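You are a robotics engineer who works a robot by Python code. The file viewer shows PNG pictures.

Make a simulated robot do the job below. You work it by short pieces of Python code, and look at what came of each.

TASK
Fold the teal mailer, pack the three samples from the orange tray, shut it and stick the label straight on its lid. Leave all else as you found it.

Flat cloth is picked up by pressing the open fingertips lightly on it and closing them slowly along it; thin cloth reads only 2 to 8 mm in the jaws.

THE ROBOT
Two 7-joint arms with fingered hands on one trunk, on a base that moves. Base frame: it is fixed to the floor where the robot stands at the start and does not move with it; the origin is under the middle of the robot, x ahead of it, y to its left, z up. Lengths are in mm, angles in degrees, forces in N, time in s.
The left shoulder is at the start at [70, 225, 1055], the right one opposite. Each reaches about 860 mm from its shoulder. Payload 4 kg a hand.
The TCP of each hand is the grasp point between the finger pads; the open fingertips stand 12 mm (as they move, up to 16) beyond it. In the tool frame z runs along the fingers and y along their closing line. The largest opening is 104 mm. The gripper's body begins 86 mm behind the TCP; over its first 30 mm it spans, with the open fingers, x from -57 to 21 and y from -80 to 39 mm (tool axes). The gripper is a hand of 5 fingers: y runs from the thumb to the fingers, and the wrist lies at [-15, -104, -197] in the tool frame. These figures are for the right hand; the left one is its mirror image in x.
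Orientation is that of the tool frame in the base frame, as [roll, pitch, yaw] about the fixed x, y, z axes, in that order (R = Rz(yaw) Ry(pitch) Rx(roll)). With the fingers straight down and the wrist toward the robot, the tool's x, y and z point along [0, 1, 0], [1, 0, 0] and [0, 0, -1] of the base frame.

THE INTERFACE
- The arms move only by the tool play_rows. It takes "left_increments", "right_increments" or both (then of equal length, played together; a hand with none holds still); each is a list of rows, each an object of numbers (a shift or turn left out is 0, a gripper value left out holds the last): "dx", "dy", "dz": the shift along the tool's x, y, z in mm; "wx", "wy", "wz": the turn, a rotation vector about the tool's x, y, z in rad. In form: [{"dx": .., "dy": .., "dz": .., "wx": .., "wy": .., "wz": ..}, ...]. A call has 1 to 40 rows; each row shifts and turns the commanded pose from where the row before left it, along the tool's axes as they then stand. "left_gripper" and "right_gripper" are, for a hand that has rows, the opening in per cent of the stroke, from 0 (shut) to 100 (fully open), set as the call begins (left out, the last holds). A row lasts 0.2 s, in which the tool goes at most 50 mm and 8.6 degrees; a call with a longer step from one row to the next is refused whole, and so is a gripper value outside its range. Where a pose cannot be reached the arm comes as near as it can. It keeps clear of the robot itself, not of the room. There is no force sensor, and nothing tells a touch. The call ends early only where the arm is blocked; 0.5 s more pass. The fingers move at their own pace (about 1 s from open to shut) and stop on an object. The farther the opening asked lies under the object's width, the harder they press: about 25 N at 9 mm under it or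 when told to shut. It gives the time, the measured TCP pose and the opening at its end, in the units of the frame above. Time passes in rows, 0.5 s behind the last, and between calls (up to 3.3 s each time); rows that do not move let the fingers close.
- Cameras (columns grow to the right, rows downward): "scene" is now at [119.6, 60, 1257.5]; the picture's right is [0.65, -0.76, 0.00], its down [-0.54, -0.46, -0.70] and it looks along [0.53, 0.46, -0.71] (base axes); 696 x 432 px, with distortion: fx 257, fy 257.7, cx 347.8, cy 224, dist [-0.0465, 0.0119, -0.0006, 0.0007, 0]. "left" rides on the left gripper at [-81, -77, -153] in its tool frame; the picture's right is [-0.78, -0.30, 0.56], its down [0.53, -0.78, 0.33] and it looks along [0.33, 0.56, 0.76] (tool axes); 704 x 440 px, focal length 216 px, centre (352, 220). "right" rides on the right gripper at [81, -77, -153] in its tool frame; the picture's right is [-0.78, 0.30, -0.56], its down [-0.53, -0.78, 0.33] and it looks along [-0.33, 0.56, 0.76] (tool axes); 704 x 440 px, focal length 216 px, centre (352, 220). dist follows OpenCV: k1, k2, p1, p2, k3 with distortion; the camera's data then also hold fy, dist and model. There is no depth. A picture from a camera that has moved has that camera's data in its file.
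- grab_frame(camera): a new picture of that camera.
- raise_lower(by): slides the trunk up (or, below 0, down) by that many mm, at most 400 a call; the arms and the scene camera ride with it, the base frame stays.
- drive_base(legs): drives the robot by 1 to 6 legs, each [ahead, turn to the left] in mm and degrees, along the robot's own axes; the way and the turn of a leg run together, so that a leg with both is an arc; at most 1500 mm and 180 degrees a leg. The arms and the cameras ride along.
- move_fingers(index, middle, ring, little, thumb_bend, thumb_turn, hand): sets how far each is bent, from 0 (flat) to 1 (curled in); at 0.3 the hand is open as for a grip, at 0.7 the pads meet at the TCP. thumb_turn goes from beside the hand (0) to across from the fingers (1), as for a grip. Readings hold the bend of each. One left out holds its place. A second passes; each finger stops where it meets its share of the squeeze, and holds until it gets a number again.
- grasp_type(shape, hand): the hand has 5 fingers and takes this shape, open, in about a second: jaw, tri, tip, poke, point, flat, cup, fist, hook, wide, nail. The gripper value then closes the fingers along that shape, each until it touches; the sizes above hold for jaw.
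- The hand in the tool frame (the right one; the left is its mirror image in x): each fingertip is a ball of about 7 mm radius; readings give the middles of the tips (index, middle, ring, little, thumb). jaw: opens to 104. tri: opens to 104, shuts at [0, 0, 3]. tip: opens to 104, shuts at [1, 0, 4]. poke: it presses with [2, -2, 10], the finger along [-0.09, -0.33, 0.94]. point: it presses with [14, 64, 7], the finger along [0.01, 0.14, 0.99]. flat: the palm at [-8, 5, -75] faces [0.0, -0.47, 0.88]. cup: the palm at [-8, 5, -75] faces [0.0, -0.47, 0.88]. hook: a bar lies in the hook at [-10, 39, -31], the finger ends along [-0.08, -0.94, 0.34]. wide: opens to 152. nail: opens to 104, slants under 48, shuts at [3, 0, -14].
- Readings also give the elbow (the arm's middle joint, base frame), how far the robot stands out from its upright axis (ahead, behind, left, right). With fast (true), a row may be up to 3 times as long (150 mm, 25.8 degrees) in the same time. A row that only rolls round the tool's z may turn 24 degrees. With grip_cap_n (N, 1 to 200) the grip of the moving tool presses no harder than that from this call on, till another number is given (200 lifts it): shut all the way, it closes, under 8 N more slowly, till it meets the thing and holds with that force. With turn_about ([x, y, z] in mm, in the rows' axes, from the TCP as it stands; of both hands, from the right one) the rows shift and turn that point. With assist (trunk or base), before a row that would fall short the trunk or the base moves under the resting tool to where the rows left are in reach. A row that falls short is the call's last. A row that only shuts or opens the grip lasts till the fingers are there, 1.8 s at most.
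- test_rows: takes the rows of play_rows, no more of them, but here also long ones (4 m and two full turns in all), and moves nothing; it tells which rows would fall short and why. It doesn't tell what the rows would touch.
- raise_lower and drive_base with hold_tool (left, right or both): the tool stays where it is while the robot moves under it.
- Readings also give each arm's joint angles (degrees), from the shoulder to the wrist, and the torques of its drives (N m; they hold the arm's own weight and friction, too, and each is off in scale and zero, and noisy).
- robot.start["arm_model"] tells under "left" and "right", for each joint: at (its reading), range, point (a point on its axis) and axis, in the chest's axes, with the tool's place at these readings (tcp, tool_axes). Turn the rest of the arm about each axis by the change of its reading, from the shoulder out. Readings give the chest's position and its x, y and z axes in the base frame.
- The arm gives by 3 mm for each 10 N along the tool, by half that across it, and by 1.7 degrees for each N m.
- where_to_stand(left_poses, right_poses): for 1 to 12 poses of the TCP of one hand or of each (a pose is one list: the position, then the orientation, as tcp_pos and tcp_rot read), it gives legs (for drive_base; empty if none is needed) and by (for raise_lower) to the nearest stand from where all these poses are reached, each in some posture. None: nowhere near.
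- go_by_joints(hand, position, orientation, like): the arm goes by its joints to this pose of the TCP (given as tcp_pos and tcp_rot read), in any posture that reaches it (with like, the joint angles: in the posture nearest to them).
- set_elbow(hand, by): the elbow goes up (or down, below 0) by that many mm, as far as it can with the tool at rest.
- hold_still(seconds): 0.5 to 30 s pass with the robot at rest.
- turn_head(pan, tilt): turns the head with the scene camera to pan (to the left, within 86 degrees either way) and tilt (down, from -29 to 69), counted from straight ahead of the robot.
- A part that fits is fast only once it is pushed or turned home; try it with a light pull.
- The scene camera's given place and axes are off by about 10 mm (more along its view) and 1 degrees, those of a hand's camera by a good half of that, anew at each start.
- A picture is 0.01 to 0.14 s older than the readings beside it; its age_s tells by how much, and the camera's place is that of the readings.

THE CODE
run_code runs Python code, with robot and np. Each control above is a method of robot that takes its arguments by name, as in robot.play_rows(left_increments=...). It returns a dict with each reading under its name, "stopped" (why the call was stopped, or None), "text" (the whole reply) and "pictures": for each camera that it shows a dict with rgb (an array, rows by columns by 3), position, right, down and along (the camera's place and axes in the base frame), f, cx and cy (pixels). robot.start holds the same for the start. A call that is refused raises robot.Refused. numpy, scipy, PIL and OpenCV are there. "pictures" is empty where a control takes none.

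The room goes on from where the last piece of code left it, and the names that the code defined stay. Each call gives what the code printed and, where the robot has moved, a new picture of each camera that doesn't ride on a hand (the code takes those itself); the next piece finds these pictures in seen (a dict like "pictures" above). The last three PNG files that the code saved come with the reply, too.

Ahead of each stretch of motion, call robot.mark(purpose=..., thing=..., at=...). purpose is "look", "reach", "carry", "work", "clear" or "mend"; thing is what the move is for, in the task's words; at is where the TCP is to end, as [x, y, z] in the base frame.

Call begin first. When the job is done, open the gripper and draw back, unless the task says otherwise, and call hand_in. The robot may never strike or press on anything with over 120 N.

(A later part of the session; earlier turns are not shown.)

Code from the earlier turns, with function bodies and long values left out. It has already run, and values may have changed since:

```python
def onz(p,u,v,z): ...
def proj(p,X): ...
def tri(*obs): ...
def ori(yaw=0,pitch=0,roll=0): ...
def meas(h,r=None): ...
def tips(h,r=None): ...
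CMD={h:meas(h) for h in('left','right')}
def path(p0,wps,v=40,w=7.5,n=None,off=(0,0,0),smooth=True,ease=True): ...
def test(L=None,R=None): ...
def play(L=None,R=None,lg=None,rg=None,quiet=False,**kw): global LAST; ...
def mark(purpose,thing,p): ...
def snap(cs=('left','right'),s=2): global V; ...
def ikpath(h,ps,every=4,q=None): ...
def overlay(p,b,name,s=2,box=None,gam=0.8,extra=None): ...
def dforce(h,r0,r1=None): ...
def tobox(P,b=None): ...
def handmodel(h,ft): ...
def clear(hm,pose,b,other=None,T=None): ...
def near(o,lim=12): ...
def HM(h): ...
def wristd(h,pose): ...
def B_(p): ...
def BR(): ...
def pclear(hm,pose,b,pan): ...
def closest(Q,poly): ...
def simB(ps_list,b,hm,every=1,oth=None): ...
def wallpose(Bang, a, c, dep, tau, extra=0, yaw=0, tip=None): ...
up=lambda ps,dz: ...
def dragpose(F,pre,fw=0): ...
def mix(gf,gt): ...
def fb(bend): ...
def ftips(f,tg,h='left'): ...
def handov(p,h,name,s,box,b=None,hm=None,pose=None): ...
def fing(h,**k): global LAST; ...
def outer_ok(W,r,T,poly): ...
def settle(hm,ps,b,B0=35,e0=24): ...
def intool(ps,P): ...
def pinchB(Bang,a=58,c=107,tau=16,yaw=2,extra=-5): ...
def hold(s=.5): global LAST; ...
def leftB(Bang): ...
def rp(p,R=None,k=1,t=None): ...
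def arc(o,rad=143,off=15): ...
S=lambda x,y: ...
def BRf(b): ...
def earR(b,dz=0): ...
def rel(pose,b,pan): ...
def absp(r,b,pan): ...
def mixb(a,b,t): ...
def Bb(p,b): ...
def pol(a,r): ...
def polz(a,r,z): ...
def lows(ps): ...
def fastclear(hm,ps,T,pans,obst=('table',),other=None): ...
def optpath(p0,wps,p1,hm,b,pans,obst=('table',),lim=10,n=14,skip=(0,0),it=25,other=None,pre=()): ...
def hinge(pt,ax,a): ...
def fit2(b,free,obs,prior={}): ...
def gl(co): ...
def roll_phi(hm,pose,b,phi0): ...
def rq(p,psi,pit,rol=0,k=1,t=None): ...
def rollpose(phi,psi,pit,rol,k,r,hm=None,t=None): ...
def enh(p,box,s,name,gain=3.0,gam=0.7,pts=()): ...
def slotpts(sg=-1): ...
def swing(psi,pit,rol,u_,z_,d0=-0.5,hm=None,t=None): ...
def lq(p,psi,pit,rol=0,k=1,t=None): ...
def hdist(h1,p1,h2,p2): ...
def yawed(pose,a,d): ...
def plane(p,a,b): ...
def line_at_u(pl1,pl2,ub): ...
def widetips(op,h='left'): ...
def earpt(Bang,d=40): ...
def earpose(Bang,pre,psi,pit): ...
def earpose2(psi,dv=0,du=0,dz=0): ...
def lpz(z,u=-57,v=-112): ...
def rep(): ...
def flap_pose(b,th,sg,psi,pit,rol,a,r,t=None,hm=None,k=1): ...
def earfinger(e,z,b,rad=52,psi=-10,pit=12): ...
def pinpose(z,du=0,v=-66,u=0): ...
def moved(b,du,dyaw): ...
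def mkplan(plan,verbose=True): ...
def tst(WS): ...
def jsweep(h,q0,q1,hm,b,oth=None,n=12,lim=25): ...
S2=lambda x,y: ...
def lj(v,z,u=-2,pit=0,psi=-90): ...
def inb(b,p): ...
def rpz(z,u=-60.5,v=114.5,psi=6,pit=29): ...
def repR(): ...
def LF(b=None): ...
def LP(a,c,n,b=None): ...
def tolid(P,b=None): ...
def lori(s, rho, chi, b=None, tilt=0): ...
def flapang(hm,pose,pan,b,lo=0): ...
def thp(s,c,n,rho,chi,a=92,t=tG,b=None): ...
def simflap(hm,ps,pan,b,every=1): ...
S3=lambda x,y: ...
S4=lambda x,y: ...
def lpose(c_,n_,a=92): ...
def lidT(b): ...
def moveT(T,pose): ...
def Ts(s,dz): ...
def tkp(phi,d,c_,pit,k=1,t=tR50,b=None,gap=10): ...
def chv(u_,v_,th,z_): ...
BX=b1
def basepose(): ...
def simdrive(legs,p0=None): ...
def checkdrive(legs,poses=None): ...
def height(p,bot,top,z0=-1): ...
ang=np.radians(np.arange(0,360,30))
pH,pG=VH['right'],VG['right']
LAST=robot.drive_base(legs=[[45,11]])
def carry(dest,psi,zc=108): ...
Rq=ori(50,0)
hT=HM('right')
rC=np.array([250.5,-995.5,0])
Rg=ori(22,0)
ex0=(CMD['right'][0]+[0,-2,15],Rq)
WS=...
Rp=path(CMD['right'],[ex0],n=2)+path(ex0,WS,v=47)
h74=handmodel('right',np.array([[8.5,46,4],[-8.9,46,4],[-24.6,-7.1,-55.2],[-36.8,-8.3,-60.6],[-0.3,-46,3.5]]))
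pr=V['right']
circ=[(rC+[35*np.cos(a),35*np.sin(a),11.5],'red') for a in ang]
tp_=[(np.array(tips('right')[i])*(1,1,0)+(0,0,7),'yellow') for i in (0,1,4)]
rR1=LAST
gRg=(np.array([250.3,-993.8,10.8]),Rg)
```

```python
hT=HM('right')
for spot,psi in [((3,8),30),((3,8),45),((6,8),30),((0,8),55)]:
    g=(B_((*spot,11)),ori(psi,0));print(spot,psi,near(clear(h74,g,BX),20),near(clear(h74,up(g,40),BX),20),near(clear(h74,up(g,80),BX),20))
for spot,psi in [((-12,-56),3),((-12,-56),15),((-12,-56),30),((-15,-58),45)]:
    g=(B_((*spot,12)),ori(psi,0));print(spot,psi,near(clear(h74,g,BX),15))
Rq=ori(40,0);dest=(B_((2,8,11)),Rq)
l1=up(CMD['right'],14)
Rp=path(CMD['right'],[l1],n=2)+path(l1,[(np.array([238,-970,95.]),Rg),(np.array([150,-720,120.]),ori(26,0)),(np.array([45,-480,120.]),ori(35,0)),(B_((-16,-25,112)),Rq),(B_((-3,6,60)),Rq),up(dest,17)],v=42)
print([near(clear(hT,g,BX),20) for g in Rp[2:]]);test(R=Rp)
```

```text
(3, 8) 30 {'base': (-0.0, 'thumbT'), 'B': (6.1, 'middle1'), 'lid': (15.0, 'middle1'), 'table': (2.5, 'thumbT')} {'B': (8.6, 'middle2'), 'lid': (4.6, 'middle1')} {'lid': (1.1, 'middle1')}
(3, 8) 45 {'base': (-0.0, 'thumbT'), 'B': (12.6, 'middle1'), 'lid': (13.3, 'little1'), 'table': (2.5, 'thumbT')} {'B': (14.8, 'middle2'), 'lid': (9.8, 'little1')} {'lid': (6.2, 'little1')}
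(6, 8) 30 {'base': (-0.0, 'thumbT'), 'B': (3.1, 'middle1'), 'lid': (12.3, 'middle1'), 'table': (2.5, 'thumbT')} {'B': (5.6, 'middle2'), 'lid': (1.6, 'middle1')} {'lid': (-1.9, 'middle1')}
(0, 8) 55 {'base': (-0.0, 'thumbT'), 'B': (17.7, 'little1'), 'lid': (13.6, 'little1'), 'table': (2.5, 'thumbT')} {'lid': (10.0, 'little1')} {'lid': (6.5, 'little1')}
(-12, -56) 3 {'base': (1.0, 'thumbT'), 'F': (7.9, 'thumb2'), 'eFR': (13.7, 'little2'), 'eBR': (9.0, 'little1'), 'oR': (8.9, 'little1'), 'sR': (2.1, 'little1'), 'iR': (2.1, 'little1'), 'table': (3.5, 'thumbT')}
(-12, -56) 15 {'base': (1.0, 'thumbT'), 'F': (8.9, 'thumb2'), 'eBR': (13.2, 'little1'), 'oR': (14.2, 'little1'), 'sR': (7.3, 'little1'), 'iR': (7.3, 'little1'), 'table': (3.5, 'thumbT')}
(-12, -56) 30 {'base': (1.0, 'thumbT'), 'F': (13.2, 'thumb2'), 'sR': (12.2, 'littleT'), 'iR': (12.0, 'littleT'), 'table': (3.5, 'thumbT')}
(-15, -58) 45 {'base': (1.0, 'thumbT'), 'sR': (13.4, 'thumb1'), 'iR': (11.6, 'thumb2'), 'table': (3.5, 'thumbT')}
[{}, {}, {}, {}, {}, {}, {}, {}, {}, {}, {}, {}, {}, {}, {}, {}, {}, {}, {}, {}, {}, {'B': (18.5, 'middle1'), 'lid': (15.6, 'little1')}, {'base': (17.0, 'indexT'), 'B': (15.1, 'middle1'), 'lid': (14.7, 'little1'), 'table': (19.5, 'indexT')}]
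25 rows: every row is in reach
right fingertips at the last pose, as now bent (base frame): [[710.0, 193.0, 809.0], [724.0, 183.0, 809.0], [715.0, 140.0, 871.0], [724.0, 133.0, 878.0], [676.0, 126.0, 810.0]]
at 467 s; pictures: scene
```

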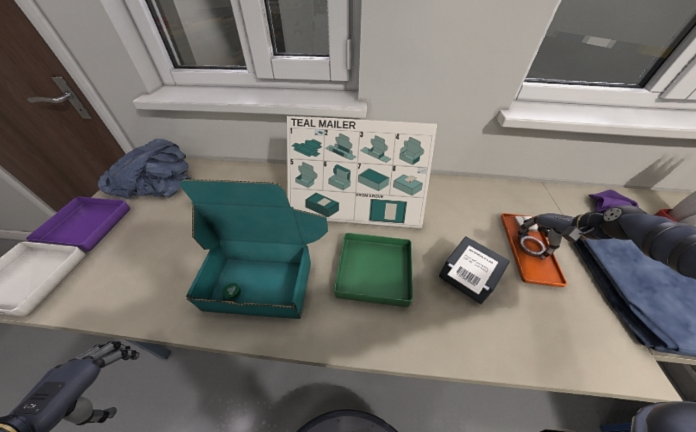

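```python
Rq=ori(45,0);dest=(B_((4,9,11)),Rq)
Rp=path(CMD['right'],[l1],n=2)+path(l1,[(np.array([238,-970,95.]),Rg),(np.array([150,-720,120.]),ori(28,0)),(np.array([42,-480,120.]),ori(38,0)),(B_((-16,-25,112)),Rq),(B_((-2,6,60)),Rq),up(dest,19)],v=42)
mark('carry','sample: gear ring',dest[0])
r_a=LAST
play(R=Rp,quiet=True);print(LAST['right_opening'],tobox(meas('right')[0]).round(1))
snap([]);pr=V['right']
circ=[(B_((4+34*np.cos(a),9+34*np.sin(a),11)),'red') for a in ang]
enh(pr,(230,130,440,350),4,'a.png',1.6,gam=0.8,pts=circ)
enh(V['scene'],(490,205,580,295),10,'b.png',1.0,gam=0.9)
```

```text
57.5 [ 5.2  9.6 31.4]
at 472 s; pictures: scene, a.png, b.png
```

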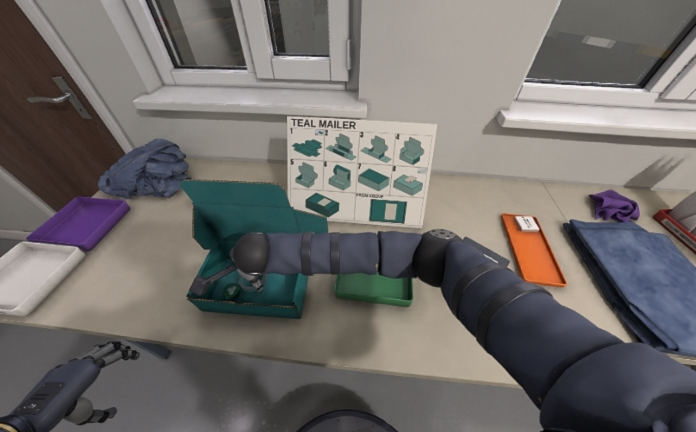

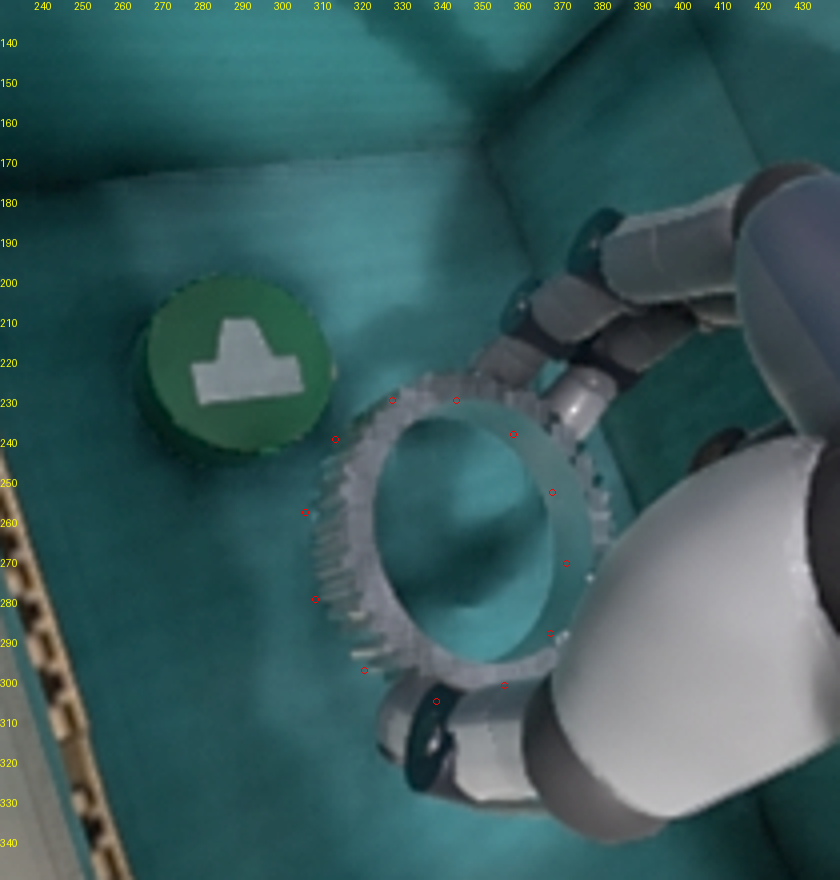

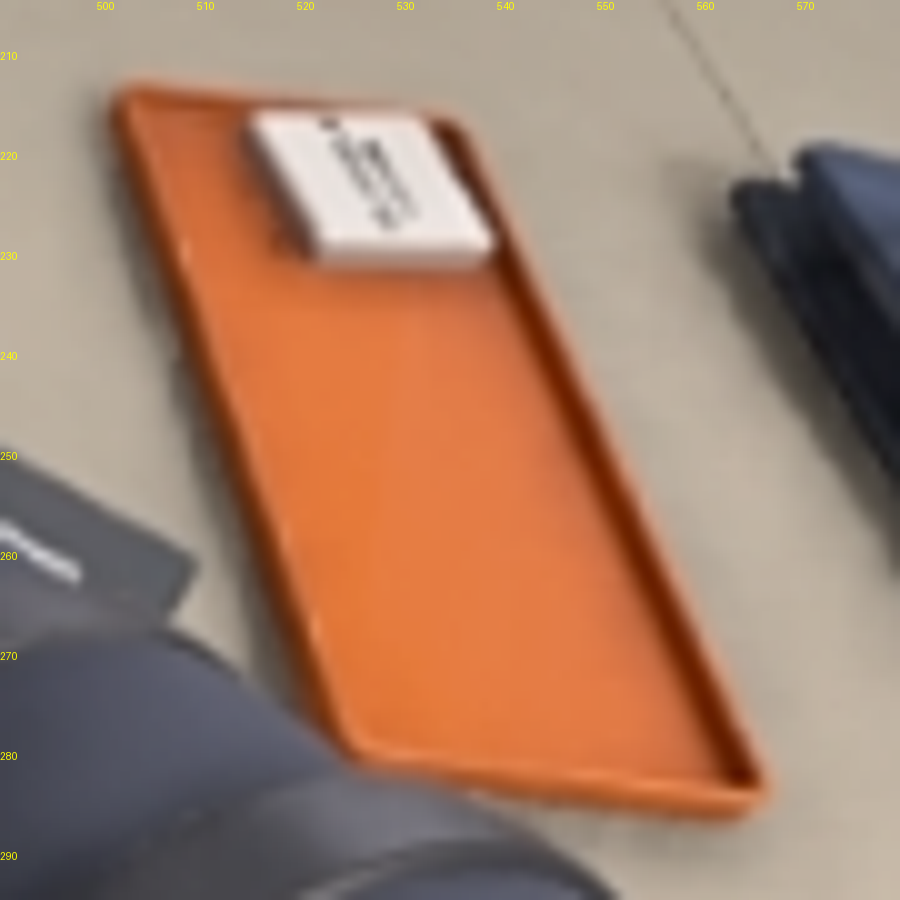

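```python
rR1=LAST
e_=meas('right')[0]-CMD['right'][0]
dn=(B_((4,9,10.8))-e_*np.array([.7,.7,.5]),Rq)
play(R=path(CMD['right'],[dn],n=3),quiet=True);print(meas('right')[0].round(1),tobox(meas('right')[0]).round(1));dforce('right',rR1)
mark('clear','sample: gear ring',B_((-16,-25,112)))
play(R=[dn],rg=72,quiet=True);print(LAST['right_opening'])
snap([]);enh(V['right'],(230,130,440,350),4,'a.png',1.6,gam=0.8)
hT=HM('right')
Rw=ori(-4,0);hovW=(np.array([333,-1009,48.]),Rw)
ex0=(CMD['right'][0]+[-1,-1,16],Rq)
WS=[(B_((-8,0,60)),Rq),(B_((-20,-35,112)),Rq),(np.array([42,-480,120.]),ori(35,0)),(np.array([165,-730,120.]),ori(12,0)),(np.array([312,-975,100.]),Rw),hovW]
Rp=path(CMD['right'],[ex0],n=2)+path(ex0,WS,v=47)
print([near(clear(hT,g,BX),15) for g in Rp])
ikpath('right',Rp+[up(hovW,-35)],every=6);test(R=Rp+[up(hovW,-35)]);print(wristd('right',hovW),wristd('right',up(hovW,-35)))
```

```text
[  53.9 -240.2   10.2] [ 3.3  8.3 11.2]
right dF on hand [ 0.1 -0.9  1.3] dtau [-0.21 -1.13 -0.29 -0.99  0.17 -0.04 -0.12]
74.2
[{'base': (6.6, 'middleT'), 'B': (13.5, 'middle1'), 'lid': (13.1, 'little1'), 'table': (9.1, 'middleT')}, {'base': (14.6, 'middleT'), 'B': (14.0, 'middle1'), 'lid': (12.9, 'little1')}, {}, {}, {}, {}, {}, {}, {}, {}, {}, {}, {}, {}, {}, {}, {}, {}, {}, {}, {}, {}, {}]
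0 [ 61.  -1. -87.  82.  30. -67.  57.] 0.0 elbow [   3. -635.  229.]
6 [ 68.  24. -82. 120.  38. -84.  67.] 0.0 elbow [  36. -774.  276.]
12 [ 65.  70. -77. 130.  45. -67.  61.] 0.0 elbow [ -84. -995.  338.]
18 [ 62.  80. -71.  91.  67. -48.  31.] 0.0 elbow [ -127. -1023.   359.]
23 [ 55.  63. -66.  46.  85. -37.  -2.] 0.0 elbow [ -66. -970.  299.]
24 rows: every row is in reach
right fingertips at the last pose, as now bent (base frame): [[1230.0, -477.0, 796.0], [1234.0, -495.0, 796.0], [1188.0, -522.0, 856.0], [1189.0, -533.0, 863.0], [1144.0, -506.0, 797.0]]
595.2186933859293 604.6370423287453
at 475 s; pictures: scene, a.png
```

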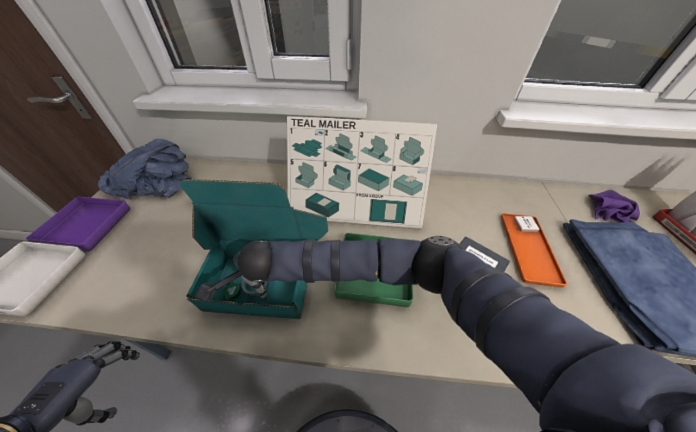

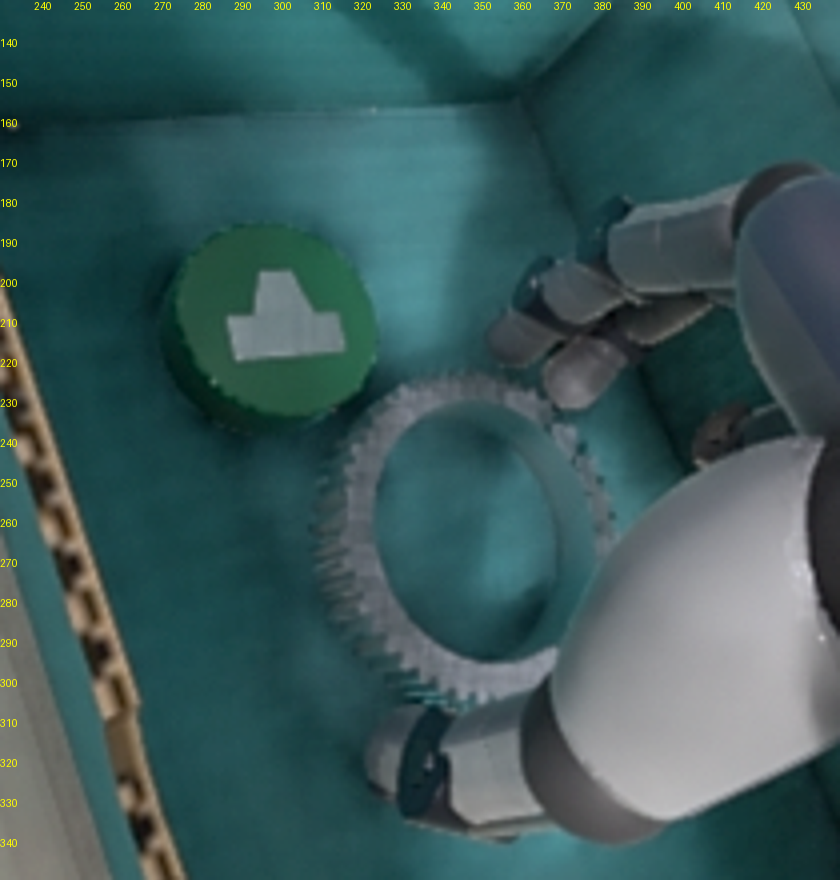

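```python
mark('reach','sample: white block',up(hovW,-35)[0])
play(R=Rp);snap([]);VK=dict(V);pr=V['right']
tp_=[(np.array(tips('right')[i])*(1,1,0)+(0,0,14),'yellow') for i in (0,1,4)]
cs=[(np.array(X),'red') for X in [(310.8,-985,14),(365.6,-981.6,14),(371,-1036,14),(317.5,-1041.3,14)]]
enh(pr,(260,180,400,330),7,'a.png',1.0,gam=0.9,pts=tp_+cs)
```

```text
t 480.1 rows 23 chest z 1174.5
left tcp [-203.4  -78.6   45.6] err [ 0.4  0.8 -1.2] rot err [0. 0. 0.] open 74.5 jaw elbow [-648. -140.  271.]
   tips [[-158.8, -80.7, 51.7], [-160.6, -63.3, 51.3], [-162.4, -47.0, 55.2], [-168.6, -33.1, 67.4], [-246.4, -82.3, 33.5]]
   q [-65.7, 37.2, 40.0, 136.6, 55.9, -33.4, -5.9] tau [-3.25, 5.01, 3.63, 2.66, -0.04, 1.38, -0.07]
right tcp [  331.8 -1010.2    50.1] err [-1.2 -1.2  2.1] rot err [-0.1 -0.1  0.3] open 74.2 tri elbow [ -77. -981.  319.]
   tips [[376.1, -1003.2, 46.4], [375.3, -1023.0, 45.7], [323.2, -1034.1, 105.2], [321.6, -1046.7, 111.0], [286.2, -1007.1, 46.7]]
   q [59.6, 66.6, -69.4, 51.4, 84.7, -39.8, 1.2] tau [11.1, 8.74, 6.01, 0.78, -0.14, 0.9, 0.09]
at 480 s; pictures: scene, a.png
```

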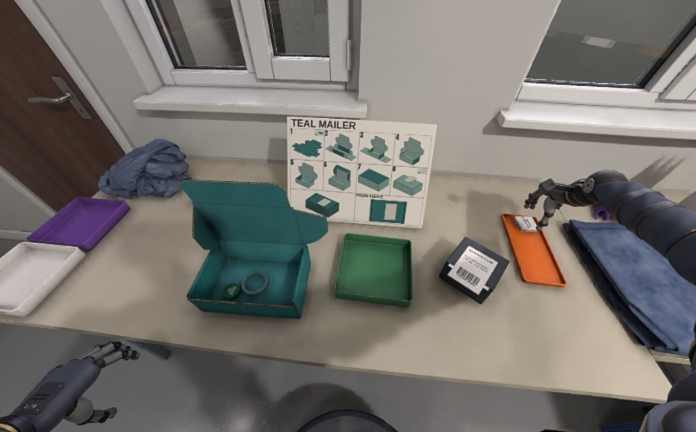

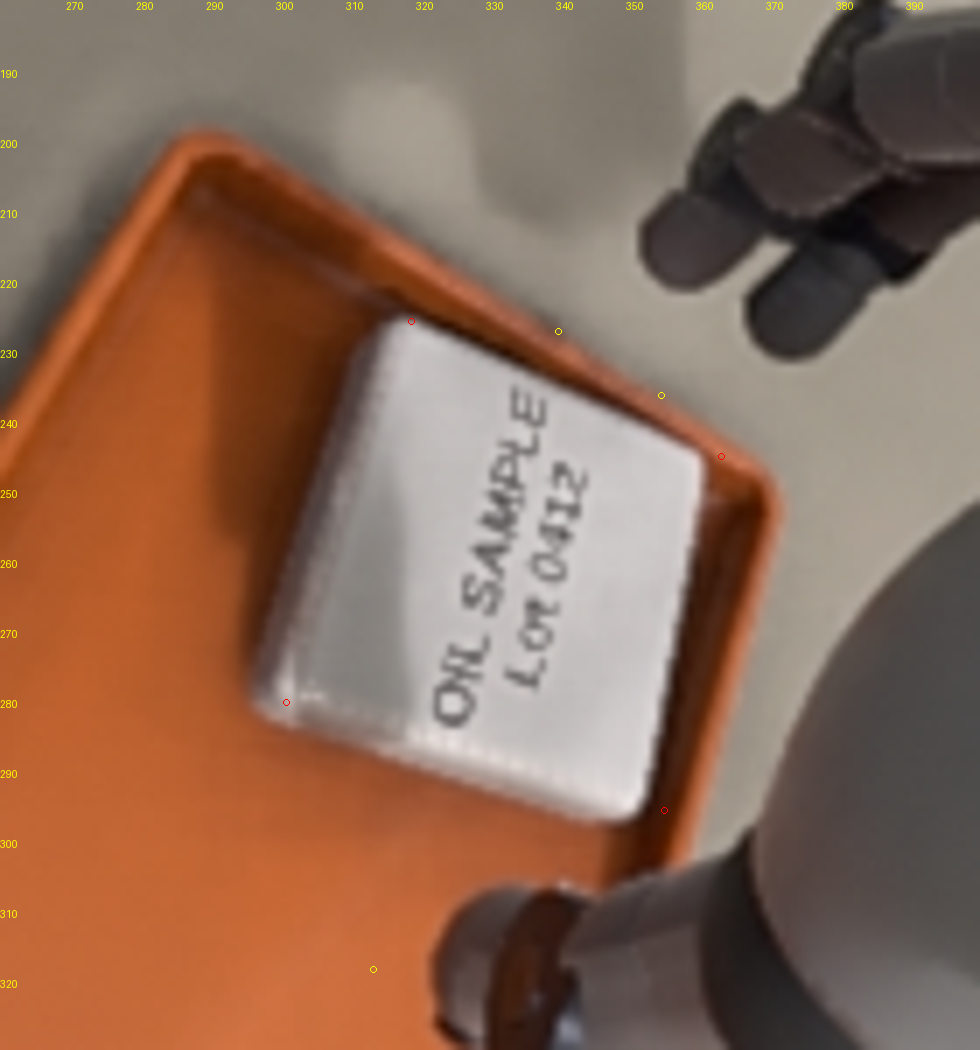

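```python
for nm_,a_,b_ in [('FL',(301,279.5),(297,126)),('BL',(316.5,223.7),(276.5,80)),('BR',(360.7,244.5),(319.5,85)),('FR',(351.5,295.5),(339,124)),('FLbot',(296.3,281.7),(295,133)),('trayBR',(369.5,248),(328,85))]:
    print(nm_,*tri((pr,*a_),(pH,*b_)),onz(pr,*a_,12).round(1))
print(height(pr,(296,281.7),(301,279.5),0))
print('rim inner',[onz(pr,*q,10).round(1) for q in [(296,202.7),(320,218.7),(345,235.3)]],'outer',[onz(pr,*q,10).round(1) for q in [(296,199.7),(345,232)]],'floor edge',[onz(pr,*q,0).round(1) for q in [(290,208),(310,221)]])
print('tips',[proj(pr,t).round(1) for t in np.array(tips('right'))[[0,1,4]]])
```

```text
FL [ 311.42647372 -985.53002406   13.26473665] [0.0, 0.0] [ 311.7 -985.9   12. ]
BL [ 365.04077559 -979.94483624   15.10055715] [1.2, 1.2] [ 367.4 -979.8   12. ]
BR [  368.45591089 -1032.94995282    16.39583076] [0.7, 0.7] [  371.2 -1034.8    12. ]
FR [  314.86472295 -1036.99284874    17.36642109] [0.8, 0.8] [  316.7 -1039.4    12. ]
FLbot [ 309.85918308 -985.33750832    4.66902978] [0.6, 0.6] [ 308.5 -982.7   12. ]
trayBR [  368.63399018 -1043.57928182    18.64933972] [0.9, 0.9] [  372.8 -1046.9    12. ]
(array([ 311.1, -985.9,    0. ]), array([ 311.5, -985.6,   13. ]))
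rim inner [array([ 377.9, -953.1,   10. ]), array([ 375.5, -981.8,   10. ]), array([  372.8, -1014.3,    10. ])] outer [array([ 380.9, -951.8,   10. ]), array([  376.4, -1013.1,    10. ])] floor edge [array([ 375. , -951.5,    0. ]), array([ 373. , -975.5,    0. ])]
tips [array([[356.5, 216.3]]), array([[372.1, 227.1]]), array([[331.2, 318.9]])]
at 480 s; pictures: none, as the robot has not moved
```

```python
Rw=ori(5,0);yw=Rw[:,1];ft=np.array(LAST['right_fingertips'],float);fm=(ft[0]+ft[1])/2;print(ft[[0,1,4]])
bC=np.array([341,-1009.5,0.])
def wp(s,z): return (bC+yw*s+[0,0,z]-Rw@fm*np.array([1,1,1]),Rw)   # s: fingertip line along y from the block's centre
e_=np.array([0,-0.5,1.0])
P_=[wp(36,30),wp(34.5,17.8)]
P_=[(p-e_,R_) for p,R_ in P_];rR1=LAST
play(R=path(CMD['right'],P_,v=12),quiet=True);dforce('right',rR1);print(np.round(tips('right'),1)[[0,1,4]])
snap([]);enh(V['right'],(290,170,420,320),6,'a.png',1.0,gam=0.9)
```

```text
[[  9.8  43.7   3.8]
 [-10.   44.2   4.5]
 [  0.1 -45.7   3.3]]
right dF on hand [ 1.6  0.2 -1.7] dtau [ 0.53  1.01 -0.63 -0.13  0.09 -0.09  0.01]
[[  374.7  -996.6    16.8]
 [  378.2 -1015.8    16.2]
 [  286.5 -1013.9    17.3]]
at 481 s; pictures: scene, a.png
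```

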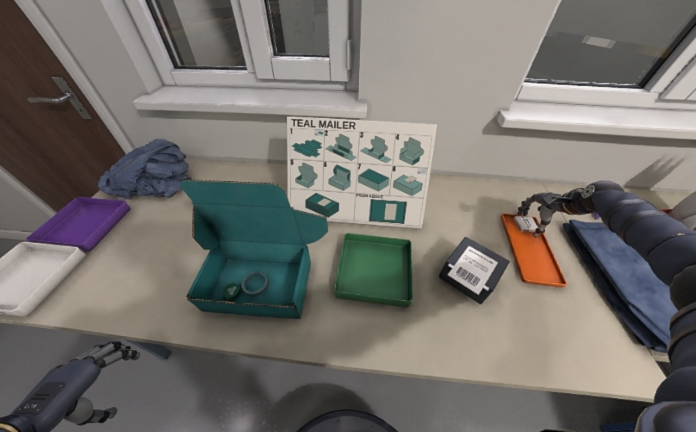

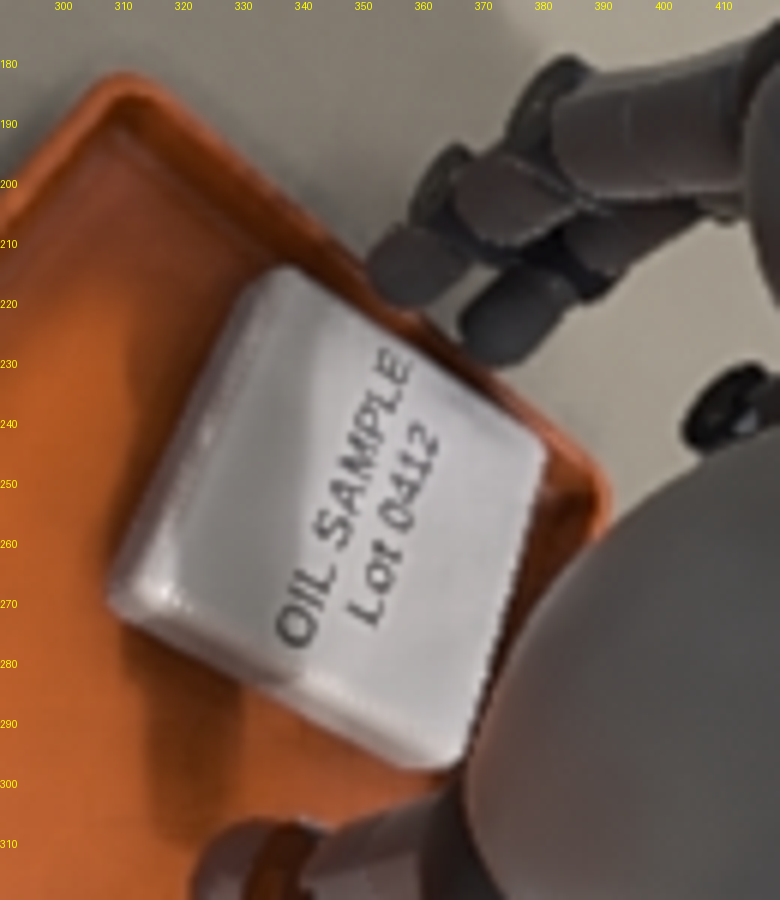

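```python
mark('work','sample: white block, draw it off the rim',wp(19,8)[0])
P_=[(p-e_,R_) for p,R_ in [wp(26,17.8),wp(16,17.3),wp(13,17)]]
play(R=P_,quiet=True);dforce('right',rR1);print(np.round(tips('right'),1)[[0,1,4]])
snap([]);pr=V['right'];enh(pr,(290,170,420,320),6,'a.png',1.0,gam=0.9)
```

```text
right dF on hand [ 2.7  0.5 -2.4] dtau [-0.28  1.53  0.43 -0.99  0.26 -0.22 -0.03]
[[  353.1  -999.1    17.2]
 [  355.6 -1017.2    17.3]
 [  264.9 -1016.9    17.7]]
at 482 s; pictures: scene, a.png
```

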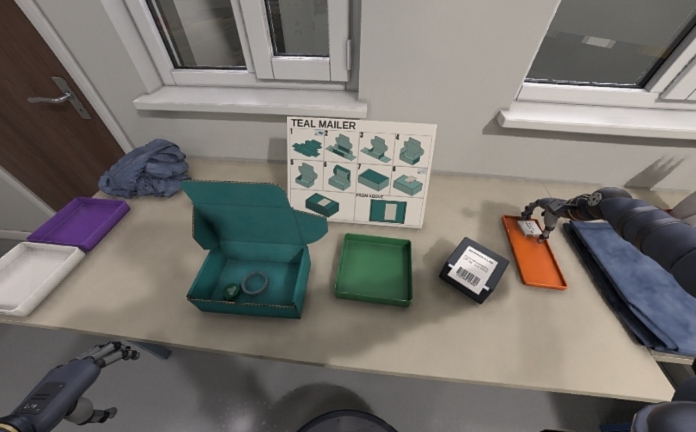

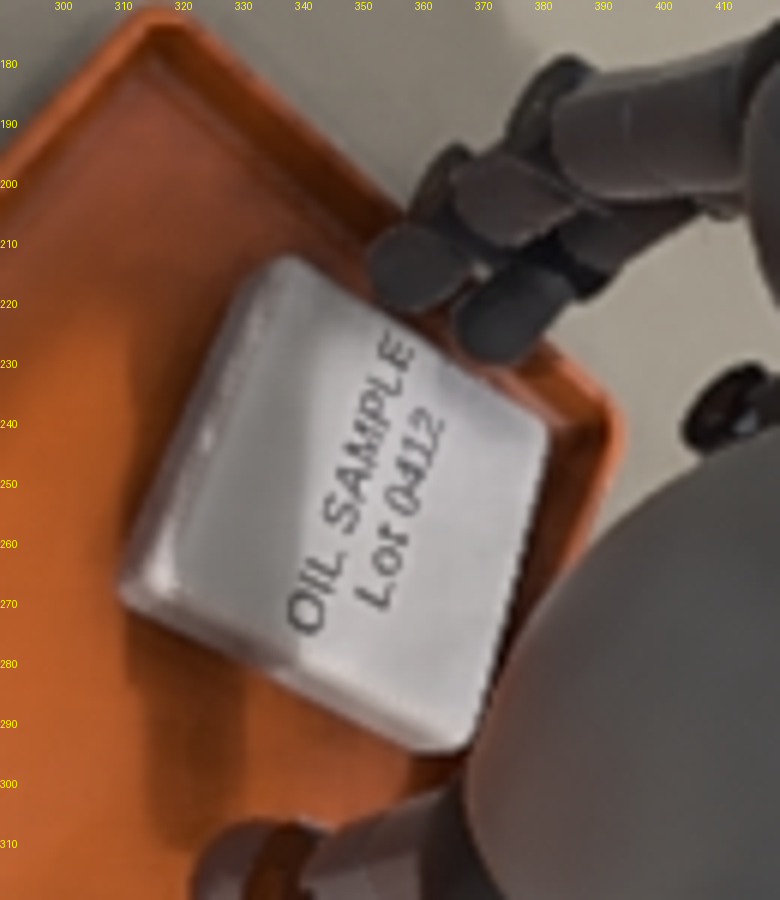

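```python
print('block',[onz(pr,*q,13.5).round(1) for q in [(337.5,211.5),(381.3,240),(368,293),(315.5,266.5)]])
print('rim inner',[onz(pr,*q,10).round(1) for q in [(322,175.5),(350,202),(386,234)]],'floor edge',[onz(pr,*q,0).round(1) for q in [(318,181),(345,206)]])
print('rim right',[onz(pr,*q,10).round(1) for q in [(390,244),(381,266)]])
```

```text
block [array([ 346.9, -983.5,   13.5]), array([  353. , -1036.9,    13.5]), array([  299.2, -1043. ,    13.5]), array([ 292.5, -990.3,   13.5])]
rim inner [array([ 371.2, -953.6,   10. ]), array([ 368.1, -990.5,   10. ]), array([  365.8, -1041.8,    10. ])] floor edge [array([ 371.1, -954.3,    0. ]), array([ 368.1, -990.9,    0. ])]
rim right [array([  358.8, -1050.4,    10. ]), array([  330.9, -1048.8,    10. ])]
at 482 s; pictures: none, as the robot has not moved
```

```python
c0=CMD['right'][0];Rw2=ori(6.5,0)
P_=[(c0+[3.5,-1.5,-2.5],Rw2),(c0+[4.2,-2.0,-9.0],Rw2)]
mark('reach','sample: white block',P_[-1][0])
play(R=P_,quiet=True);dforce('right',rR1);print(np.round(tips('right'),1)[[0,1,4]])
g=(CMD['right'][0]+[3,0.3,0],Rw2)
play(R=[CMD['right'],g,g],rg=0,grip_cap_n=12,quiet=True)
print(LAST['right_opening'],np.round(tips('right'),1)[[0,1,4]],meas('right')[0].round(1))
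snap([]);pr=V['right'];enh(pr,(290,170,420,320),6,'a.png',1.0,gam=0.9)
```

```text
right dF on hand [ 2.1  0.1 -0.9] dtau [-0.32  0.8  -0.54 -0.64  0.18 -0.26  0.02]
[[  357.4  -999.8     8.8]
 [  360.  -1018.6     8.7]
 [  269.7 -1019.6     9. ]]
49.8 [[  349.5 -1002.2     7.8]
 [  351.2 -1019.9     8.1]
 [  284.4 -1018.3     9.8]] [  318.5 -1014.5    12.6]
at 485 s; pictures: scene, a.png
```

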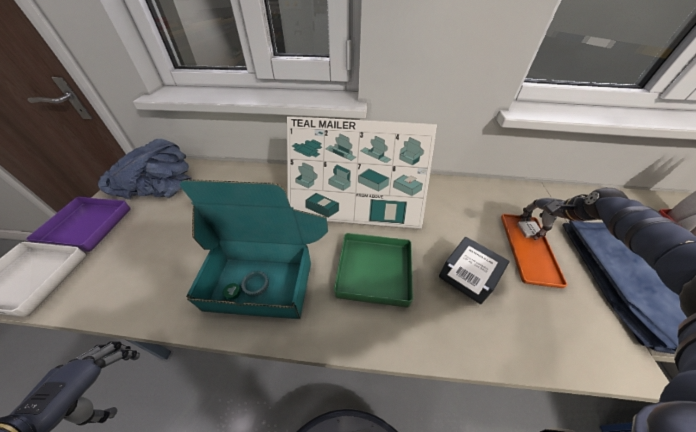

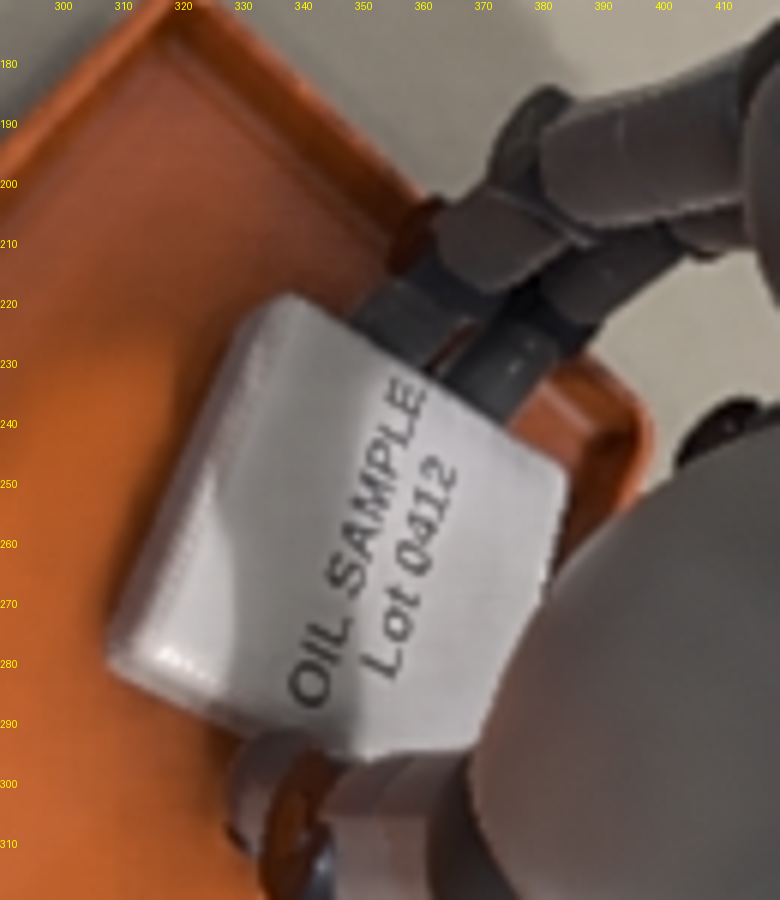

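```python
hT=HM('right')
h58=handmodel('right',np.array([[8.5,38,4],[-8.9,38,4],[-24.6,-7.1,-55.2],[-36.8,-8.3,-60.6],[-0.3,-38,3.5]]))
for spot,psi,rl in [((-4,-56),4,0),((-4,-56),4,-4),((-8,-56),6,-3),((-4,-56),4,4)]:
    g=(B_((*spot,12)),BR()@ori(psi,0,rl));print(spot,psi,rl,[near(clear(h58,up(g,dz),BX),12) for dz in (0,25,70)])
Rq=BR()@ori(5,0,-3.5);dest=(B_((-6,-56,13)),Rq)
l1=up(CMD['right'],14)
WS=[(np.array([300,-985,95.]),Rw2),(np.array([165,-730,122.]),ori(6,0)),(np.array([48,-480,122.]),ori(8,0)),(B_((-16,-62,112)),Rq),(B_((-10,-49,70)),Rq),(B_((-6,-54,33)),Rq)]
Rp=path(CMD['right'],[l1],n=2)+path(l1,WS,v=42)
print([near(clear(hT,g,BX),15) for g in Rp[2:]]);ikpath('right',Rp,every=6);test(R=Rp+[dest])
```

```text
(-4, -56) 4 0 [{'base': (1.0, 'middleT'), 'eBR': (9.2, 'little1'), 'oR': (10.3, 'little1'), 'sR': (3.5, 'little1'), 'iR': (3.5, 'little1'), 'table': (3.5, 'middleT')}, {'sR': (8.1, 'little1'), 'iR': (8.1, 'little1')}, {'lid': (10.0, 'middle1')}]
(-4, -56) 4 -4 [{'base': (0.4, 'indexT'), 'sR': (8.3, 'little1'), 'iR': (8.3, 'little1'), 'table': (2.9, 'indexT')}, {}, {'lid': (10.1, 'middle1')}]
(-8, -56) 6 -3 [{'base': (0.6, 'indexT'), 'sR': (8.0, 'little1'), 'iR': (8.0, 'little1'), 'table': (3.1, 'indexT')}, {'sR': (11.9, 'little1'), 'iR': (11.9, 'little1')}, {}]
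(-4, -56) 4 4 [{'base': (0.4, 'middleT'), 'eBR': (4.7, 'little1'), 'oR': (5.1, 'little1'), 'sR': (-1.8, 'little1'), 'iR': (-1.8, 'little1'), 'table': (2.9, 'middleT')}, {'oR': (11.1, 'little1'), 'sR': (4.2, 'little1'), 'iR': (4.2, 'little1')}, {'lid': (9.9, 'middle1')}]
[{}, {}, {}, {}, {}, {}, {}, {}, {}, {}, {}, {}, {}, {}, {}, {}, {}, {}, {}, {}, {}, {}, {'sR': (13.1, 'little1'), 'iR': (13.1, 'little1')}]
0 [ 52.  65. -62.  47.  97. -39. -22.] 0.0 elbow [ -77. -980.  300.]
6 [ 53.  82. -62.  94.  69. -47.  26.] 0.0 elbow [ -140. -1029.   359.]
12 [ 54.  68. -64. 129.  41. -77.  69.] 0.0 elbow [ -84. -989.  312.]
18 [  71.   24.  -86.  124.   37. -104.   97.] 0.0 elbow [  42. -768.  289.]
24 [  73.   -3. -101.   88.   38.  -91.  103.] 0.0 elbow [  24. -614.  290.]
26 rows: every row is in reach
right fingertips at the last pose, as now bent (base frame): [[738.0, 117.0, 794.0], [745.0, 101.0, 795.0], [715.0, 74.0, 862.0], [719.0, 64.0, 868.0], [681.0, 82.0, 795.0]]
at 485 s; pictures: scene
```

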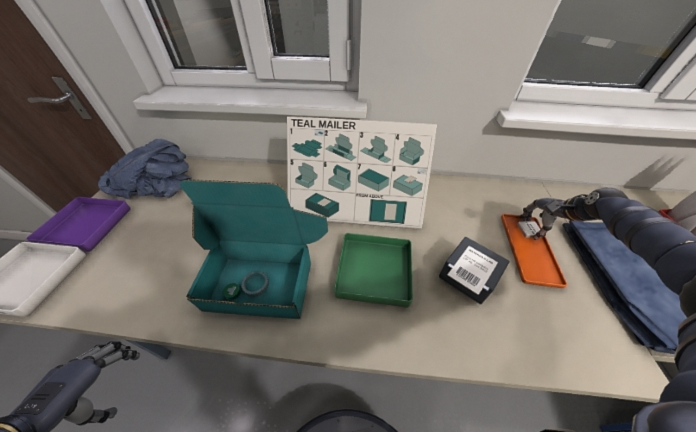

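```python
mark('carry','sample: white block',dest[0])
play(R=Rp,quiet=True);print(LAST['right_opening'],tobox(meas('right')[0]).round(1),LAST['right_joint angles'])
snap([]);pr=V['right']
Rb=ori(5+BX['yaw'],0)
cs=[(B_((-6,-56,12))+Rb[:,0]*sx*27.5+Rb[:,1]*sy*27.5,'red') for sx in(1,-1) for sy in(1,-1)]
enh(pr,(210,150,440,360),4,'a.png',1.6,gam=0.8,pts=cs)
enh(V['scene'],(490,205,580,295),8,'b.png',1.0,gam=0.9)
```

```text
49.6 [ -6.3 -53.   34.2] [64.2, -2.5, -91.7, 88.4, 27.7, -96.5, 94.4]
at 491 s; pictures: scene, a.png, b.png
```

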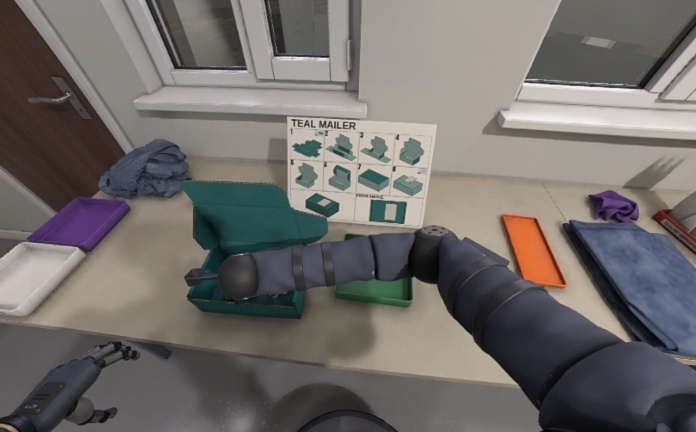

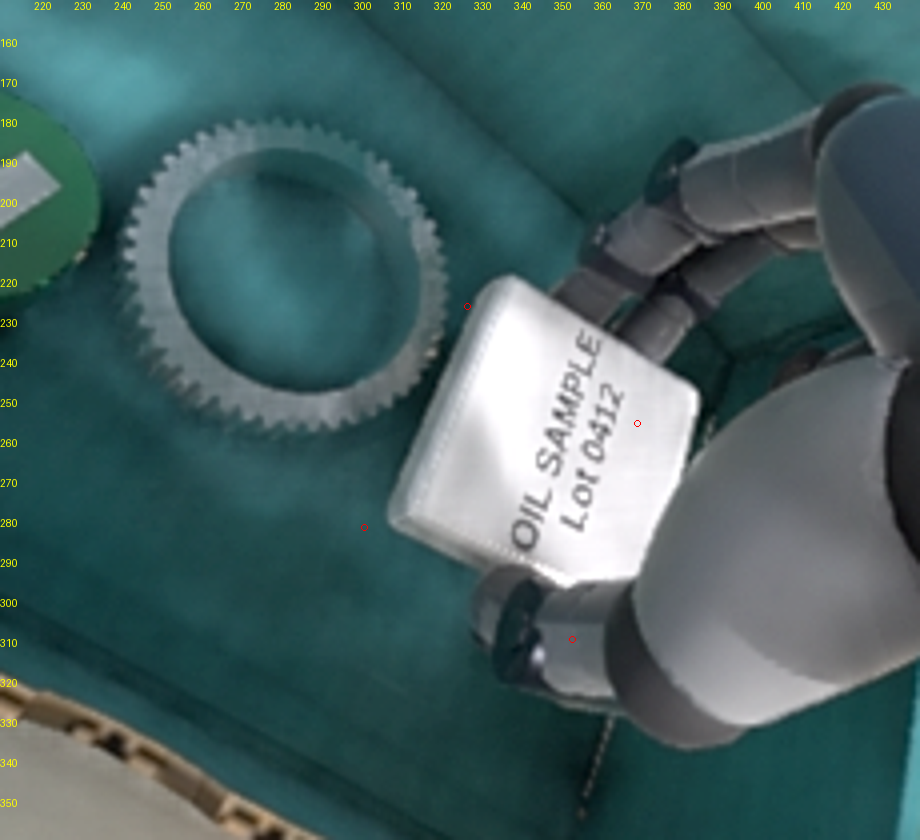

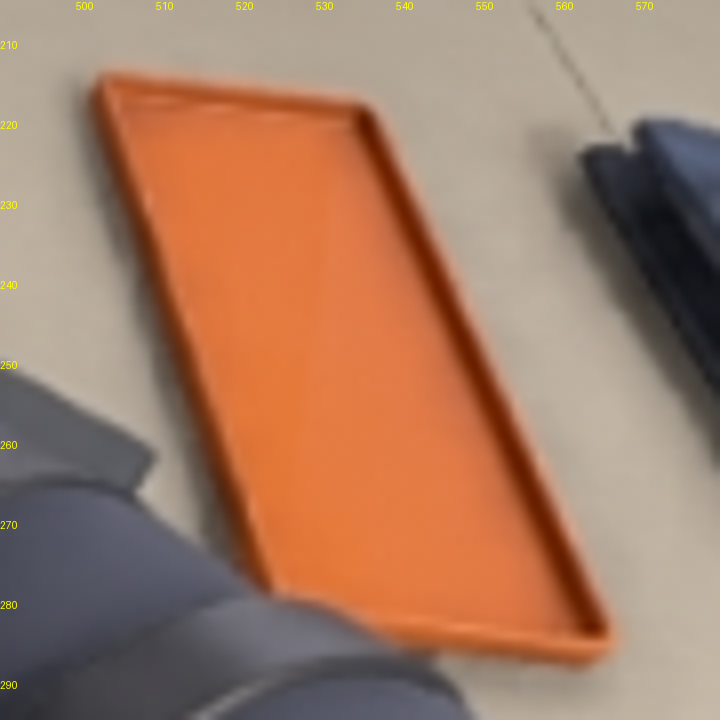

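```python
rR1=LAST
e_=meas('right')[0]-CMD['right'][0]
dn=(B_((-6,-55.5,13.5))-e_*np.array([.7,.7,.5]),Rq)
play(R=path(CMD['right'],[dn],n=3),quiet=True);print(meas('right')[0].round(1),tobox(meas('right')[0]).round(1));dforce('right',rR1)
mark('clear','sample: white block',B_((-16,-62,112)))
play(R=[dn],rg=59,grip_cap_n=200,quiet=True);print(LAST['right_opening'],LAST['right_fingertips'])
snap([]);pr=V['right'];overlay(pr,BX,'r.png',2,gam=0.6)
```

```text
[  48.  -304.9   12.8] [ -5.6 -56.1  13.8]
right dF on hand [0.3 0.4 0.4] dtau [-0.49 -0.16 -0.38 -0.06  0.05 -0.1  -0.05]
62.4 [[8.6, 37.3, 4.7], [-9.5, 37.2, 4.3], [-25.1, -6.6, -58.1], [-37.3, -7.5, -64.2], [0.0, -39.1, 3.4]]
at 493 s; pictures: scene, r.png
```

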